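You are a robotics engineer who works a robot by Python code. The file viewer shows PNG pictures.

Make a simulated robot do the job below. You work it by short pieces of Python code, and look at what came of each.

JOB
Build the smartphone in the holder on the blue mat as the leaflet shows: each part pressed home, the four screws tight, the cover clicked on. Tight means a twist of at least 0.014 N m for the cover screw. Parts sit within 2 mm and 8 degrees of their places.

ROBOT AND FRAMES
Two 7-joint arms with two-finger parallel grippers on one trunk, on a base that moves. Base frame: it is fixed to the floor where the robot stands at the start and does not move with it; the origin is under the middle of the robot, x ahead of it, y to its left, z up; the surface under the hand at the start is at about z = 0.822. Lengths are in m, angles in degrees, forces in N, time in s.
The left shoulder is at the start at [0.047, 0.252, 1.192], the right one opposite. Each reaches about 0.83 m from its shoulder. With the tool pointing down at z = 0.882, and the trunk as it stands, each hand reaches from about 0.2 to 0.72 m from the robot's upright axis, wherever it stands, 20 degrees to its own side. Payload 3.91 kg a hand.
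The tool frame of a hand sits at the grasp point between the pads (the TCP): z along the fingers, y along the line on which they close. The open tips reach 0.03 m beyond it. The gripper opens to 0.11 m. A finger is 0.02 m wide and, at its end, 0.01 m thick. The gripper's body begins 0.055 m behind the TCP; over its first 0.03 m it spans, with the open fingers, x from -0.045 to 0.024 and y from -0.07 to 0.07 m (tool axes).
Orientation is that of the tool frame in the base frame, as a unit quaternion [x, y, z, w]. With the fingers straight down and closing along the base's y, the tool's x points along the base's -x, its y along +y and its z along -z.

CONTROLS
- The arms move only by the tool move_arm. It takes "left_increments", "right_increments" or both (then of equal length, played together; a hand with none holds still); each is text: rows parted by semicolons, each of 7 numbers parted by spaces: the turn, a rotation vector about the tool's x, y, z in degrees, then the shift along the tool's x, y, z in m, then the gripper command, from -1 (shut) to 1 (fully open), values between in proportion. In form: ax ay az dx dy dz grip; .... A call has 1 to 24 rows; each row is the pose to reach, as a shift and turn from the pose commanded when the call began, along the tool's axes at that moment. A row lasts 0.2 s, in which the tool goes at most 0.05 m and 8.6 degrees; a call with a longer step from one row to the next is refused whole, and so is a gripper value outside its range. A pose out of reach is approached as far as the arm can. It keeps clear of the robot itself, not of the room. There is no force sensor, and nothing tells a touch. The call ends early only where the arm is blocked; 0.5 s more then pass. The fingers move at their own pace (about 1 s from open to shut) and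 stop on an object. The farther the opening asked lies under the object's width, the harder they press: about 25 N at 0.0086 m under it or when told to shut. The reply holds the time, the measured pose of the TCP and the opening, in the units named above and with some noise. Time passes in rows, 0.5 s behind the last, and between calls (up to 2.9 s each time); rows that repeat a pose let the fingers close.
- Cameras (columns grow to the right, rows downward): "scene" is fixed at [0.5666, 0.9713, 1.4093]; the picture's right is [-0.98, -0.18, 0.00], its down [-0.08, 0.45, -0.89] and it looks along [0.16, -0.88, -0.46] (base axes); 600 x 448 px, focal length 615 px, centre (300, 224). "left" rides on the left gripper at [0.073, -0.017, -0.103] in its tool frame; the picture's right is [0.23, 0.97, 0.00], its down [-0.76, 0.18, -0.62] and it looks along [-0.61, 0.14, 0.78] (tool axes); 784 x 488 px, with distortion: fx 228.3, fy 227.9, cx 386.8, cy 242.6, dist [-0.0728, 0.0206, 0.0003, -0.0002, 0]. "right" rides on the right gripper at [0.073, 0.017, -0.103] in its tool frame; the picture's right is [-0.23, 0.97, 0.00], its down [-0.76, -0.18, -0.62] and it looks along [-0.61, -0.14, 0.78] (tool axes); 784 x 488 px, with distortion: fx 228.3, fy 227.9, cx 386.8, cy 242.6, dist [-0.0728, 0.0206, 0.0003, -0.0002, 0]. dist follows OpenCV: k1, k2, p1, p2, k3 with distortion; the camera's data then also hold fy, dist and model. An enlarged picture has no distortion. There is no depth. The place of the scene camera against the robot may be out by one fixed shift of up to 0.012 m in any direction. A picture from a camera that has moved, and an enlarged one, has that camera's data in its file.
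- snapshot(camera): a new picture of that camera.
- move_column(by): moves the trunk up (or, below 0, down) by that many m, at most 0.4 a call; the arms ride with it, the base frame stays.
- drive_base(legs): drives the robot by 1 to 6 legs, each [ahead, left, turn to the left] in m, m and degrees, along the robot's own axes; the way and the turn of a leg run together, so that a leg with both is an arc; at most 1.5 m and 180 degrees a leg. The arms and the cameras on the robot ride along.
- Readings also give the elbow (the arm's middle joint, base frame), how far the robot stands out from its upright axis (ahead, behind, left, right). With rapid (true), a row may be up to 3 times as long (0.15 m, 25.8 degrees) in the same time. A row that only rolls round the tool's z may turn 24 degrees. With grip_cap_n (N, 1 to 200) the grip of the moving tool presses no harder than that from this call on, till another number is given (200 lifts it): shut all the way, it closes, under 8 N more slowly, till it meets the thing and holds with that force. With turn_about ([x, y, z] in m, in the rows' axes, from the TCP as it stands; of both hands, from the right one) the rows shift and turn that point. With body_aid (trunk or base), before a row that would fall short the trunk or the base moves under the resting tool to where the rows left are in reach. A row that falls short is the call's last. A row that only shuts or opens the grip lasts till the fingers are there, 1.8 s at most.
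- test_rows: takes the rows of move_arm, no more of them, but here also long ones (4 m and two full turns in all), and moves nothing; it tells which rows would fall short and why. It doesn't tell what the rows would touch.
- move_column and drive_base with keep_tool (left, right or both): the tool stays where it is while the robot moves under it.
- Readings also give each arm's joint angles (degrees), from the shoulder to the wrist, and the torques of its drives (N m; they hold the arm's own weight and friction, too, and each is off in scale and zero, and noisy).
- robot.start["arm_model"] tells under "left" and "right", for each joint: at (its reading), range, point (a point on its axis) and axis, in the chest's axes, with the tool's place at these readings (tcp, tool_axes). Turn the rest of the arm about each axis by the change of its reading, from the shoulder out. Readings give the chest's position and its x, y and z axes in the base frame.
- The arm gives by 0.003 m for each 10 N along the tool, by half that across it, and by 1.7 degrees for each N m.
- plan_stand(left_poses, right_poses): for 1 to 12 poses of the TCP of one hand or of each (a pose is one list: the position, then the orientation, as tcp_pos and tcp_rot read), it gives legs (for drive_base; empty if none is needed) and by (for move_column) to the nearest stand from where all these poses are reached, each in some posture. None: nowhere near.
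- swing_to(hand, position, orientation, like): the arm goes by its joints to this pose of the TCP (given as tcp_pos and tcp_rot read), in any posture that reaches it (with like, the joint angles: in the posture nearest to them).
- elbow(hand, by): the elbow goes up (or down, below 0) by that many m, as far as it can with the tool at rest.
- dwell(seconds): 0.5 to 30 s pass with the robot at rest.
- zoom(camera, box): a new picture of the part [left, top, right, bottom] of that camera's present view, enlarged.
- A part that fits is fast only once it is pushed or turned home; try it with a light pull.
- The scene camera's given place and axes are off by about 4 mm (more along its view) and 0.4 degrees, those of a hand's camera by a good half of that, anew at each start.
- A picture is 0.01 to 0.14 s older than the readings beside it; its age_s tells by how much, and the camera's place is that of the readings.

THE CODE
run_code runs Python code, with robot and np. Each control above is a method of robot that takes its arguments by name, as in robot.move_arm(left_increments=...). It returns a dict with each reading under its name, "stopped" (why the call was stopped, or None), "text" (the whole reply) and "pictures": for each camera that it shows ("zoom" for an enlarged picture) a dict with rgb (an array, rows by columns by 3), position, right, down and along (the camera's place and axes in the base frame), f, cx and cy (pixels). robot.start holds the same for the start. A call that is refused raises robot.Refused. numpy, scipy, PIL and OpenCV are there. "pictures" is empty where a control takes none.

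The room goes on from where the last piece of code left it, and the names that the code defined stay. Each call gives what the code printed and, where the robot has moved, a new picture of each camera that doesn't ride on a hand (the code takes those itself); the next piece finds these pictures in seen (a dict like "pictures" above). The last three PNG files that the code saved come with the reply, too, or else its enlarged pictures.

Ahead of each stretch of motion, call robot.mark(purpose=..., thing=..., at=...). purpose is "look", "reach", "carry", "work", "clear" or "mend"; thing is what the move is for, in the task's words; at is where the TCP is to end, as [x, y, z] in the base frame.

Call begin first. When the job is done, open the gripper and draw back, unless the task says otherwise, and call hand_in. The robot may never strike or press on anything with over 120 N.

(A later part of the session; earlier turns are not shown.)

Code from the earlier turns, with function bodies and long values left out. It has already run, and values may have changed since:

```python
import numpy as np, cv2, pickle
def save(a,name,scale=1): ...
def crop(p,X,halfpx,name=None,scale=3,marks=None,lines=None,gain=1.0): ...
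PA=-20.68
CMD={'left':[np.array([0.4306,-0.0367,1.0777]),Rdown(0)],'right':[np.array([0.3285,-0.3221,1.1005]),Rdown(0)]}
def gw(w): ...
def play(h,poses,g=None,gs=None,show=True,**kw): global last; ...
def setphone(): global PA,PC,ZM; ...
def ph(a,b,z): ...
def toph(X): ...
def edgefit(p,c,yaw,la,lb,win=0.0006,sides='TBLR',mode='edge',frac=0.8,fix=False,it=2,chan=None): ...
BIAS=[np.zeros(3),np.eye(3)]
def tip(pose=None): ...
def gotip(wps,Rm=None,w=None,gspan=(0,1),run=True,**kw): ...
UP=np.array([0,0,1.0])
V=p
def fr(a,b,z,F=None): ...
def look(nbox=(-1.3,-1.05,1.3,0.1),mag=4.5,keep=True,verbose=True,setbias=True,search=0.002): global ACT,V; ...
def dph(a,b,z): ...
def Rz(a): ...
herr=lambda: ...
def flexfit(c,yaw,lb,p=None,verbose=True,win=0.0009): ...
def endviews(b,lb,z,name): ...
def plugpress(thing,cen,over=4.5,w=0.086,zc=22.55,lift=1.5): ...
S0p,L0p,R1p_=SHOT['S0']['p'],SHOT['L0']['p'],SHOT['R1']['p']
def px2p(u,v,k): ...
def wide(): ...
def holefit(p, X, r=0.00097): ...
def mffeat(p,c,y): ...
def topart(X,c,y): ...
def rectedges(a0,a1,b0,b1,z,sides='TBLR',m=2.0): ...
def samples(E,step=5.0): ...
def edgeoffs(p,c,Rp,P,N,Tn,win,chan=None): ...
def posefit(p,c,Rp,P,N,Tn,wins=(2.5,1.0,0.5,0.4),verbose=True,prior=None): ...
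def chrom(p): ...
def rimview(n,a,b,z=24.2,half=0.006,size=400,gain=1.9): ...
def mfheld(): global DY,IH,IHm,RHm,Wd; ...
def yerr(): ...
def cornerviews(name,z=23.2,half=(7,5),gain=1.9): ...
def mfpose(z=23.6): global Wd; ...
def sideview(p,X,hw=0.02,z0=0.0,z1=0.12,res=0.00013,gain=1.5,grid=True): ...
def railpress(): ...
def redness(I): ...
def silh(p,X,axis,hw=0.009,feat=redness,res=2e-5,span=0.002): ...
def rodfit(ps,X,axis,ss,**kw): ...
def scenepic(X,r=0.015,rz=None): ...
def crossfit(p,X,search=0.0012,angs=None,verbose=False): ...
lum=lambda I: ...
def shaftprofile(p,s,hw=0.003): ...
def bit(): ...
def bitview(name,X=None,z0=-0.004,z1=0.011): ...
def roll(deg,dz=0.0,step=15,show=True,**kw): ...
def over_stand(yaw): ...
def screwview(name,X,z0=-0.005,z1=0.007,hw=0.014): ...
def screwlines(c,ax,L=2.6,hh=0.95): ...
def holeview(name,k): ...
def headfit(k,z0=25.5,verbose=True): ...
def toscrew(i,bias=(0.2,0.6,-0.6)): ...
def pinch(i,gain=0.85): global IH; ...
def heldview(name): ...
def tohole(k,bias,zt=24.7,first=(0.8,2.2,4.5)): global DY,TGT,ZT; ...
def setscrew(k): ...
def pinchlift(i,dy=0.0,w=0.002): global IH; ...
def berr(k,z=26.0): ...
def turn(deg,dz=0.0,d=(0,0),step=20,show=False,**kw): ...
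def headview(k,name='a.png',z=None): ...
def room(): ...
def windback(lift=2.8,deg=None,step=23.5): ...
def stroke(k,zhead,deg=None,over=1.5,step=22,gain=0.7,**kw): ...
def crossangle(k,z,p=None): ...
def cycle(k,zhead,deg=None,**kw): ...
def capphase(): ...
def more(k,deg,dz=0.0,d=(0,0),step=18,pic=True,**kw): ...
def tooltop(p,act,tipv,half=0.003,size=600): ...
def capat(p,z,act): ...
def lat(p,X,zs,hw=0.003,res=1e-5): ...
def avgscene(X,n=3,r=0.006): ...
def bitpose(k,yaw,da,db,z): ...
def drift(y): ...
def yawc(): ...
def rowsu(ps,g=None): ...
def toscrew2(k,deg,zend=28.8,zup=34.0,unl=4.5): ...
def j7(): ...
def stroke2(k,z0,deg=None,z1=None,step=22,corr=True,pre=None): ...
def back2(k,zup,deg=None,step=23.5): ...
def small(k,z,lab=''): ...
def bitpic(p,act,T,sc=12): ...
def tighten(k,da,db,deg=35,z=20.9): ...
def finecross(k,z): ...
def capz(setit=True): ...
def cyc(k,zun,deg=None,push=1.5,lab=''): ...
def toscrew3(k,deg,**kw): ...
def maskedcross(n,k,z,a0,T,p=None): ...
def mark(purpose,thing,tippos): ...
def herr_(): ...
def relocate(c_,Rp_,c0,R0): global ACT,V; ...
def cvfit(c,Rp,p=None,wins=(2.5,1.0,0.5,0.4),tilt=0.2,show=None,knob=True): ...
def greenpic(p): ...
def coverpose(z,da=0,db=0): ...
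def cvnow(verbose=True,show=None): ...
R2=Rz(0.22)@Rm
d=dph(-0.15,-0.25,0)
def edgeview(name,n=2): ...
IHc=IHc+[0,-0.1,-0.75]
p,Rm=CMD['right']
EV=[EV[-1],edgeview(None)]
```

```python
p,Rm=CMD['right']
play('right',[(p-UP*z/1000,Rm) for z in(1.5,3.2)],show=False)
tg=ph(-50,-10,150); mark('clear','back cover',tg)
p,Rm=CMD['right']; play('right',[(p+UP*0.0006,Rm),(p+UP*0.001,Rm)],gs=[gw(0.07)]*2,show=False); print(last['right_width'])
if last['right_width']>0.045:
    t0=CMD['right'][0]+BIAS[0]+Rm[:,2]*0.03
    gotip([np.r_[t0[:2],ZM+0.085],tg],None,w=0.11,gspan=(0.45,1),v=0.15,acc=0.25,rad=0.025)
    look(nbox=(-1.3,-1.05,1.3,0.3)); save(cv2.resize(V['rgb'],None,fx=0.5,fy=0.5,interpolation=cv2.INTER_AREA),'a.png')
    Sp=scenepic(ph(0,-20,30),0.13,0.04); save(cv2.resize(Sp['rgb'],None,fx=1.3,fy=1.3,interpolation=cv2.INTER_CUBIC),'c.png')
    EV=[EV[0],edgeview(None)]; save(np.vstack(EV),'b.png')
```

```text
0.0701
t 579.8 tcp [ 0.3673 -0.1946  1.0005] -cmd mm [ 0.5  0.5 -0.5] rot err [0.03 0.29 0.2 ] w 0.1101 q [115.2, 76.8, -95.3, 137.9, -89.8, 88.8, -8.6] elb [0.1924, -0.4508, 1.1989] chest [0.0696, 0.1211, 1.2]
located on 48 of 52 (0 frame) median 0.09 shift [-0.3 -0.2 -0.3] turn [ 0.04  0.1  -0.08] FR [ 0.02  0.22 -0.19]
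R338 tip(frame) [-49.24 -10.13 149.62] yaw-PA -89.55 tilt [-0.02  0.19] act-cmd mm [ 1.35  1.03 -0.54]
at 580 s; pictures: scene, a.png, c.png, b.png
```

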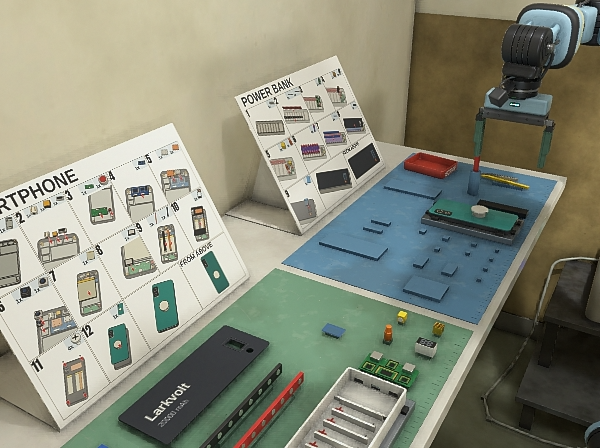

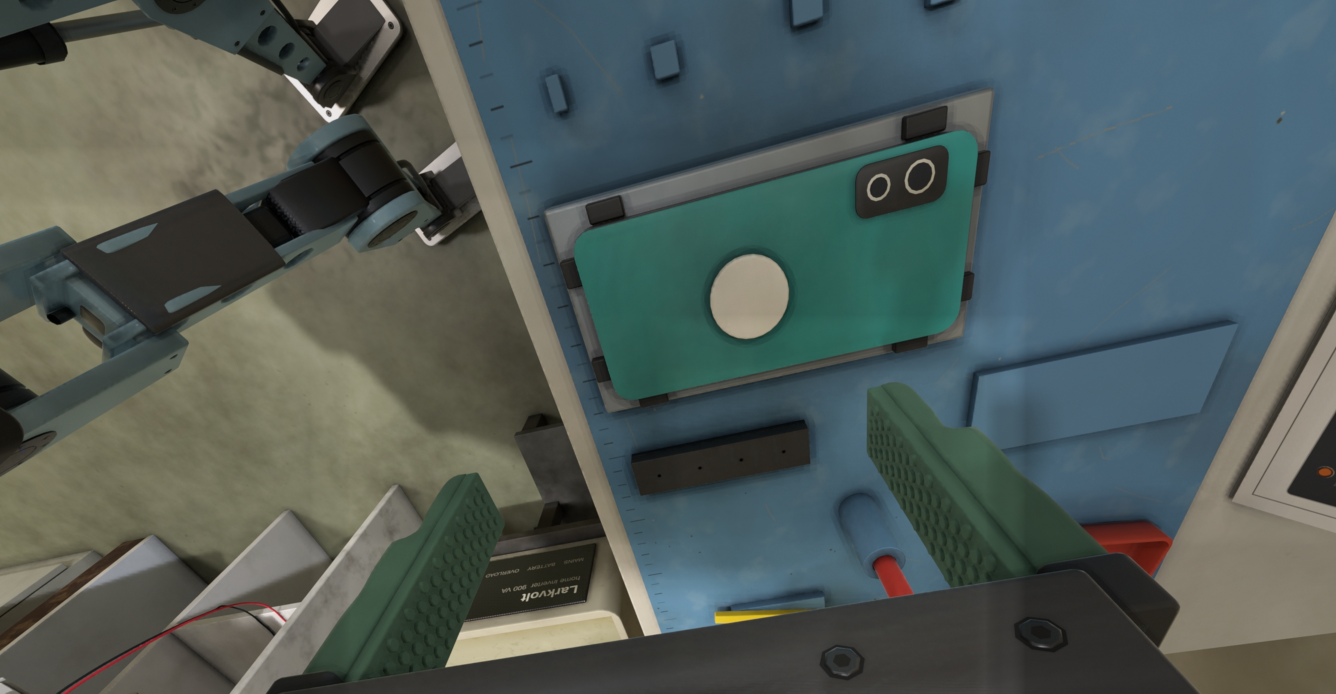

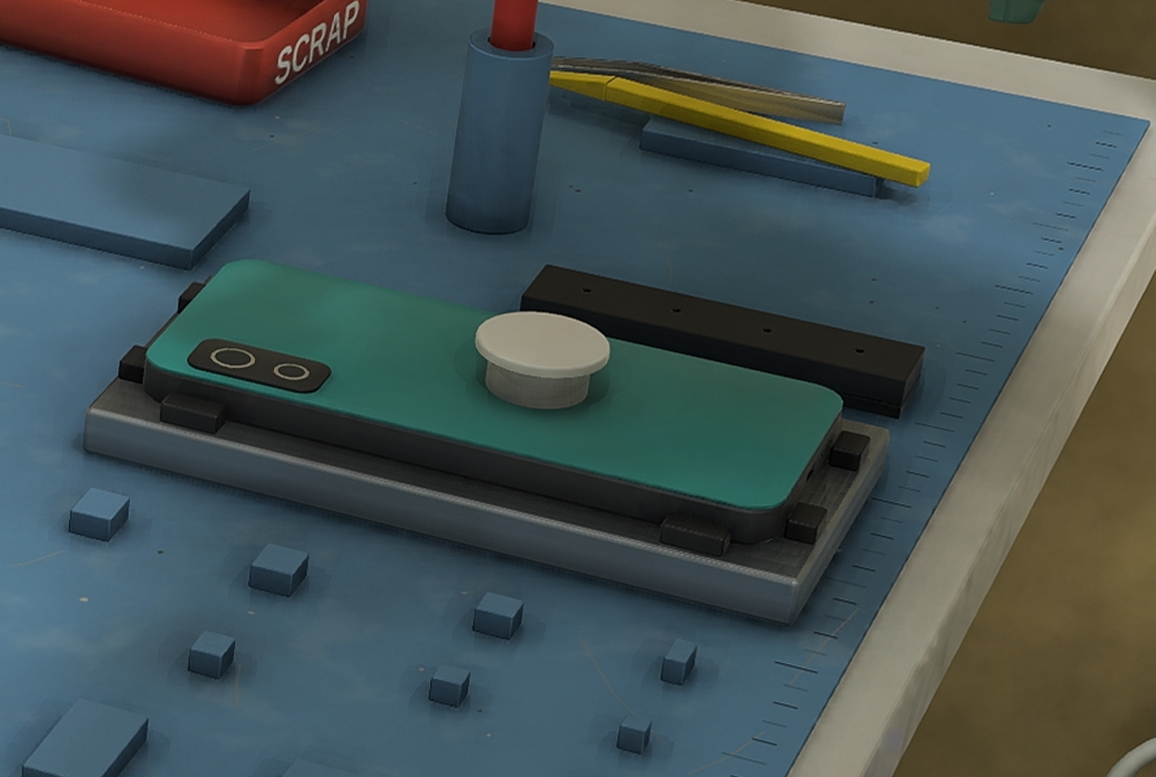

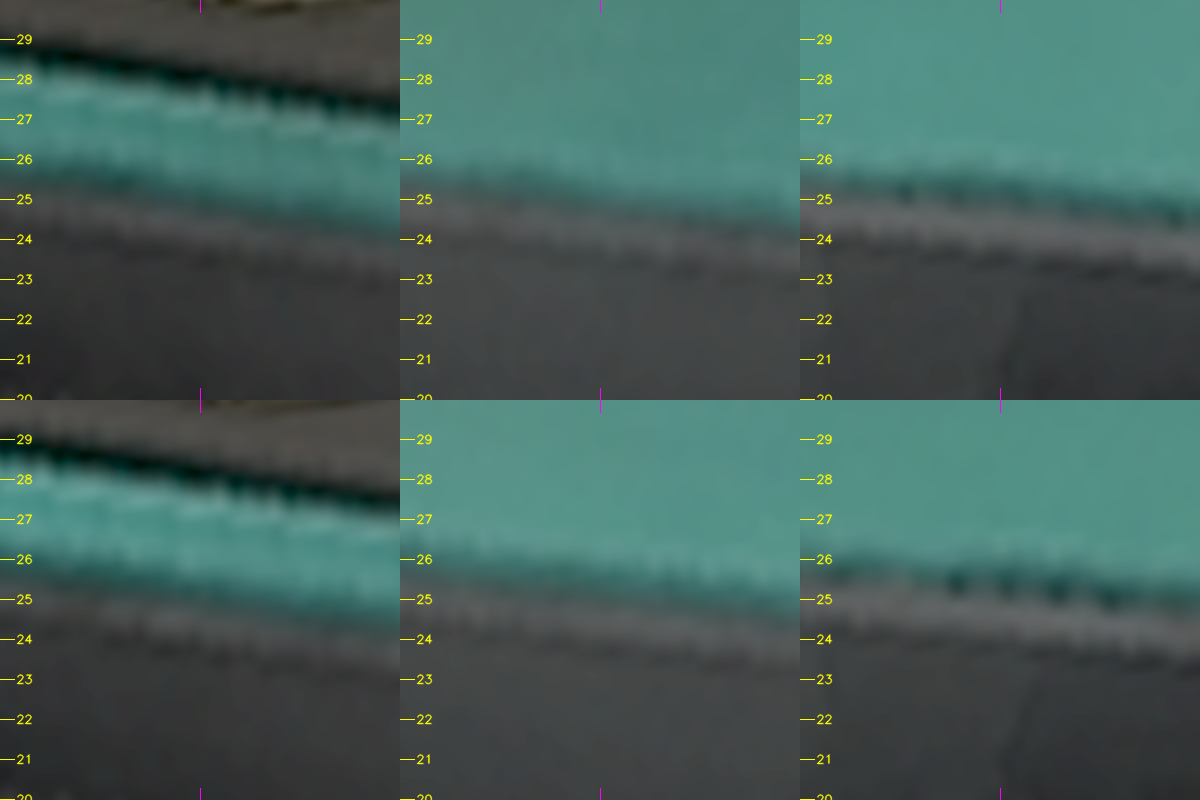

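```python
f=edgefit(greenpic(wide()),ph(0,0,25.8),PA,0.168,0.078,win=0.0012); print('cover',toph(f[0]).round(2),'yaw %.2f'%(f[1]-PA),'size %.2f x %.2f'%(f[2]*1e3,f[3]*1e3))
s0=robot.start['pictures']['scene']['rgb'] if 'pictures' in robot.start else None
s1=robot.snapshot(camera='scene')['pictures']['scene']['rgb']
save(cv2.resize(np.hstack([s0,s1]),None,fx=1.5,fy=1.5,interpolation=cv2.INTER_CUBIC),'a.png')
X=ph(0,-190,10); a=crop(S0p,X,(260,150),None,scale=1.6)['vis']; b=crop(scenepic(X,0.14,0.06),X,(260,150),None,scale=1.6)['vis']; save(np.hstack([a,b]),'b.png')
```

```text
cover [ 0.34 -0.04 25.8 ] yaw 0.18 size 168.38 x 78.24
at 580 s; pictures: a.png, b.png
```

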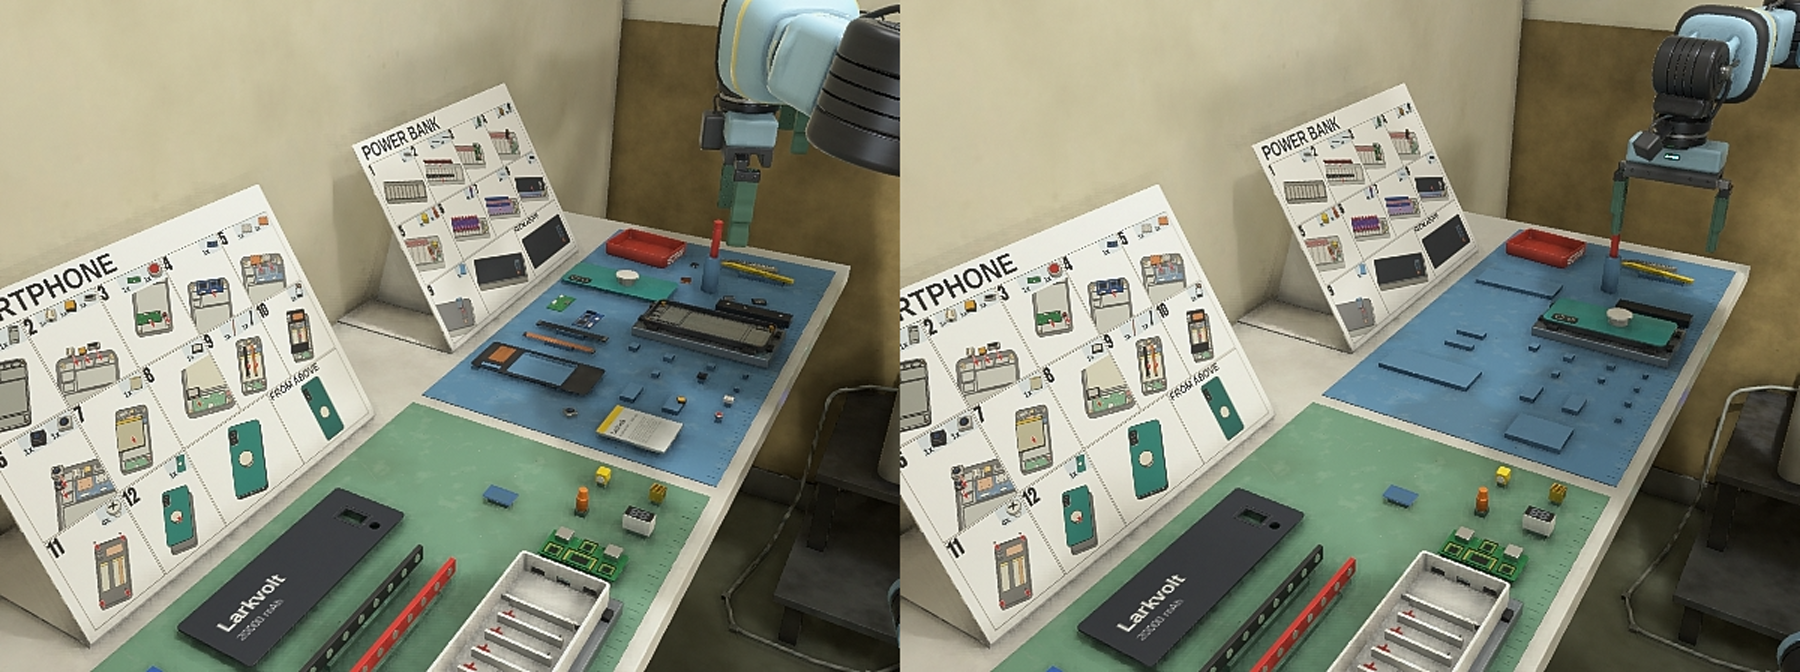

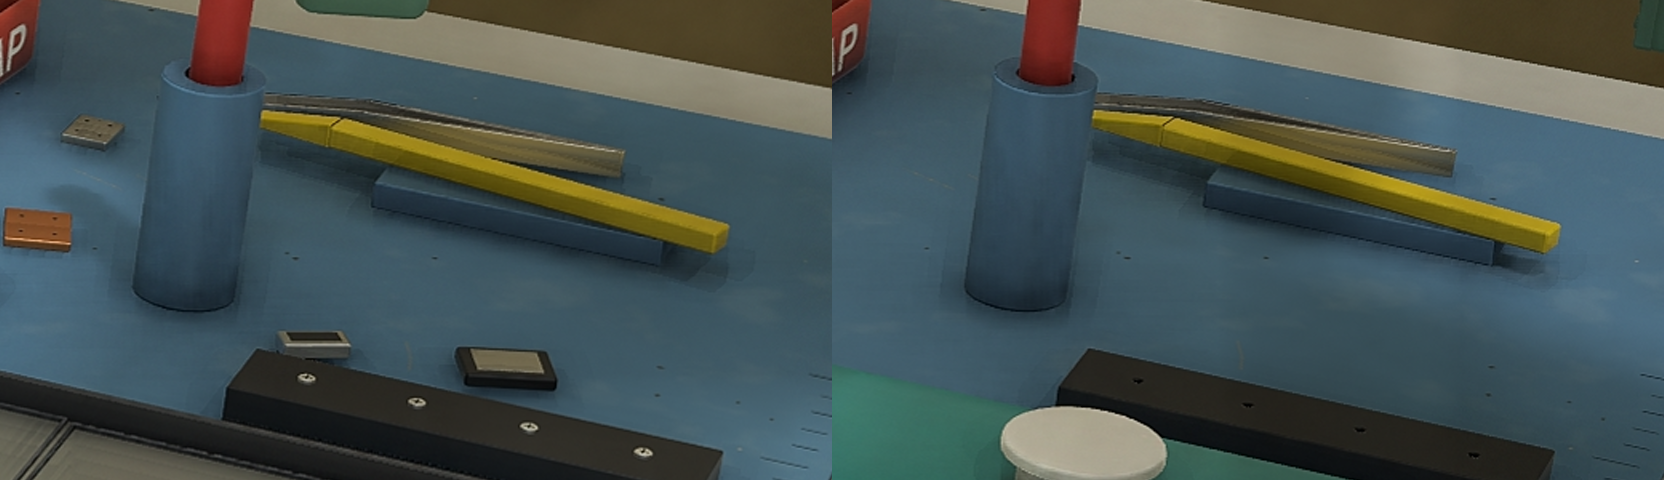

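Request:
hand_in()

```text
Handed in.
```

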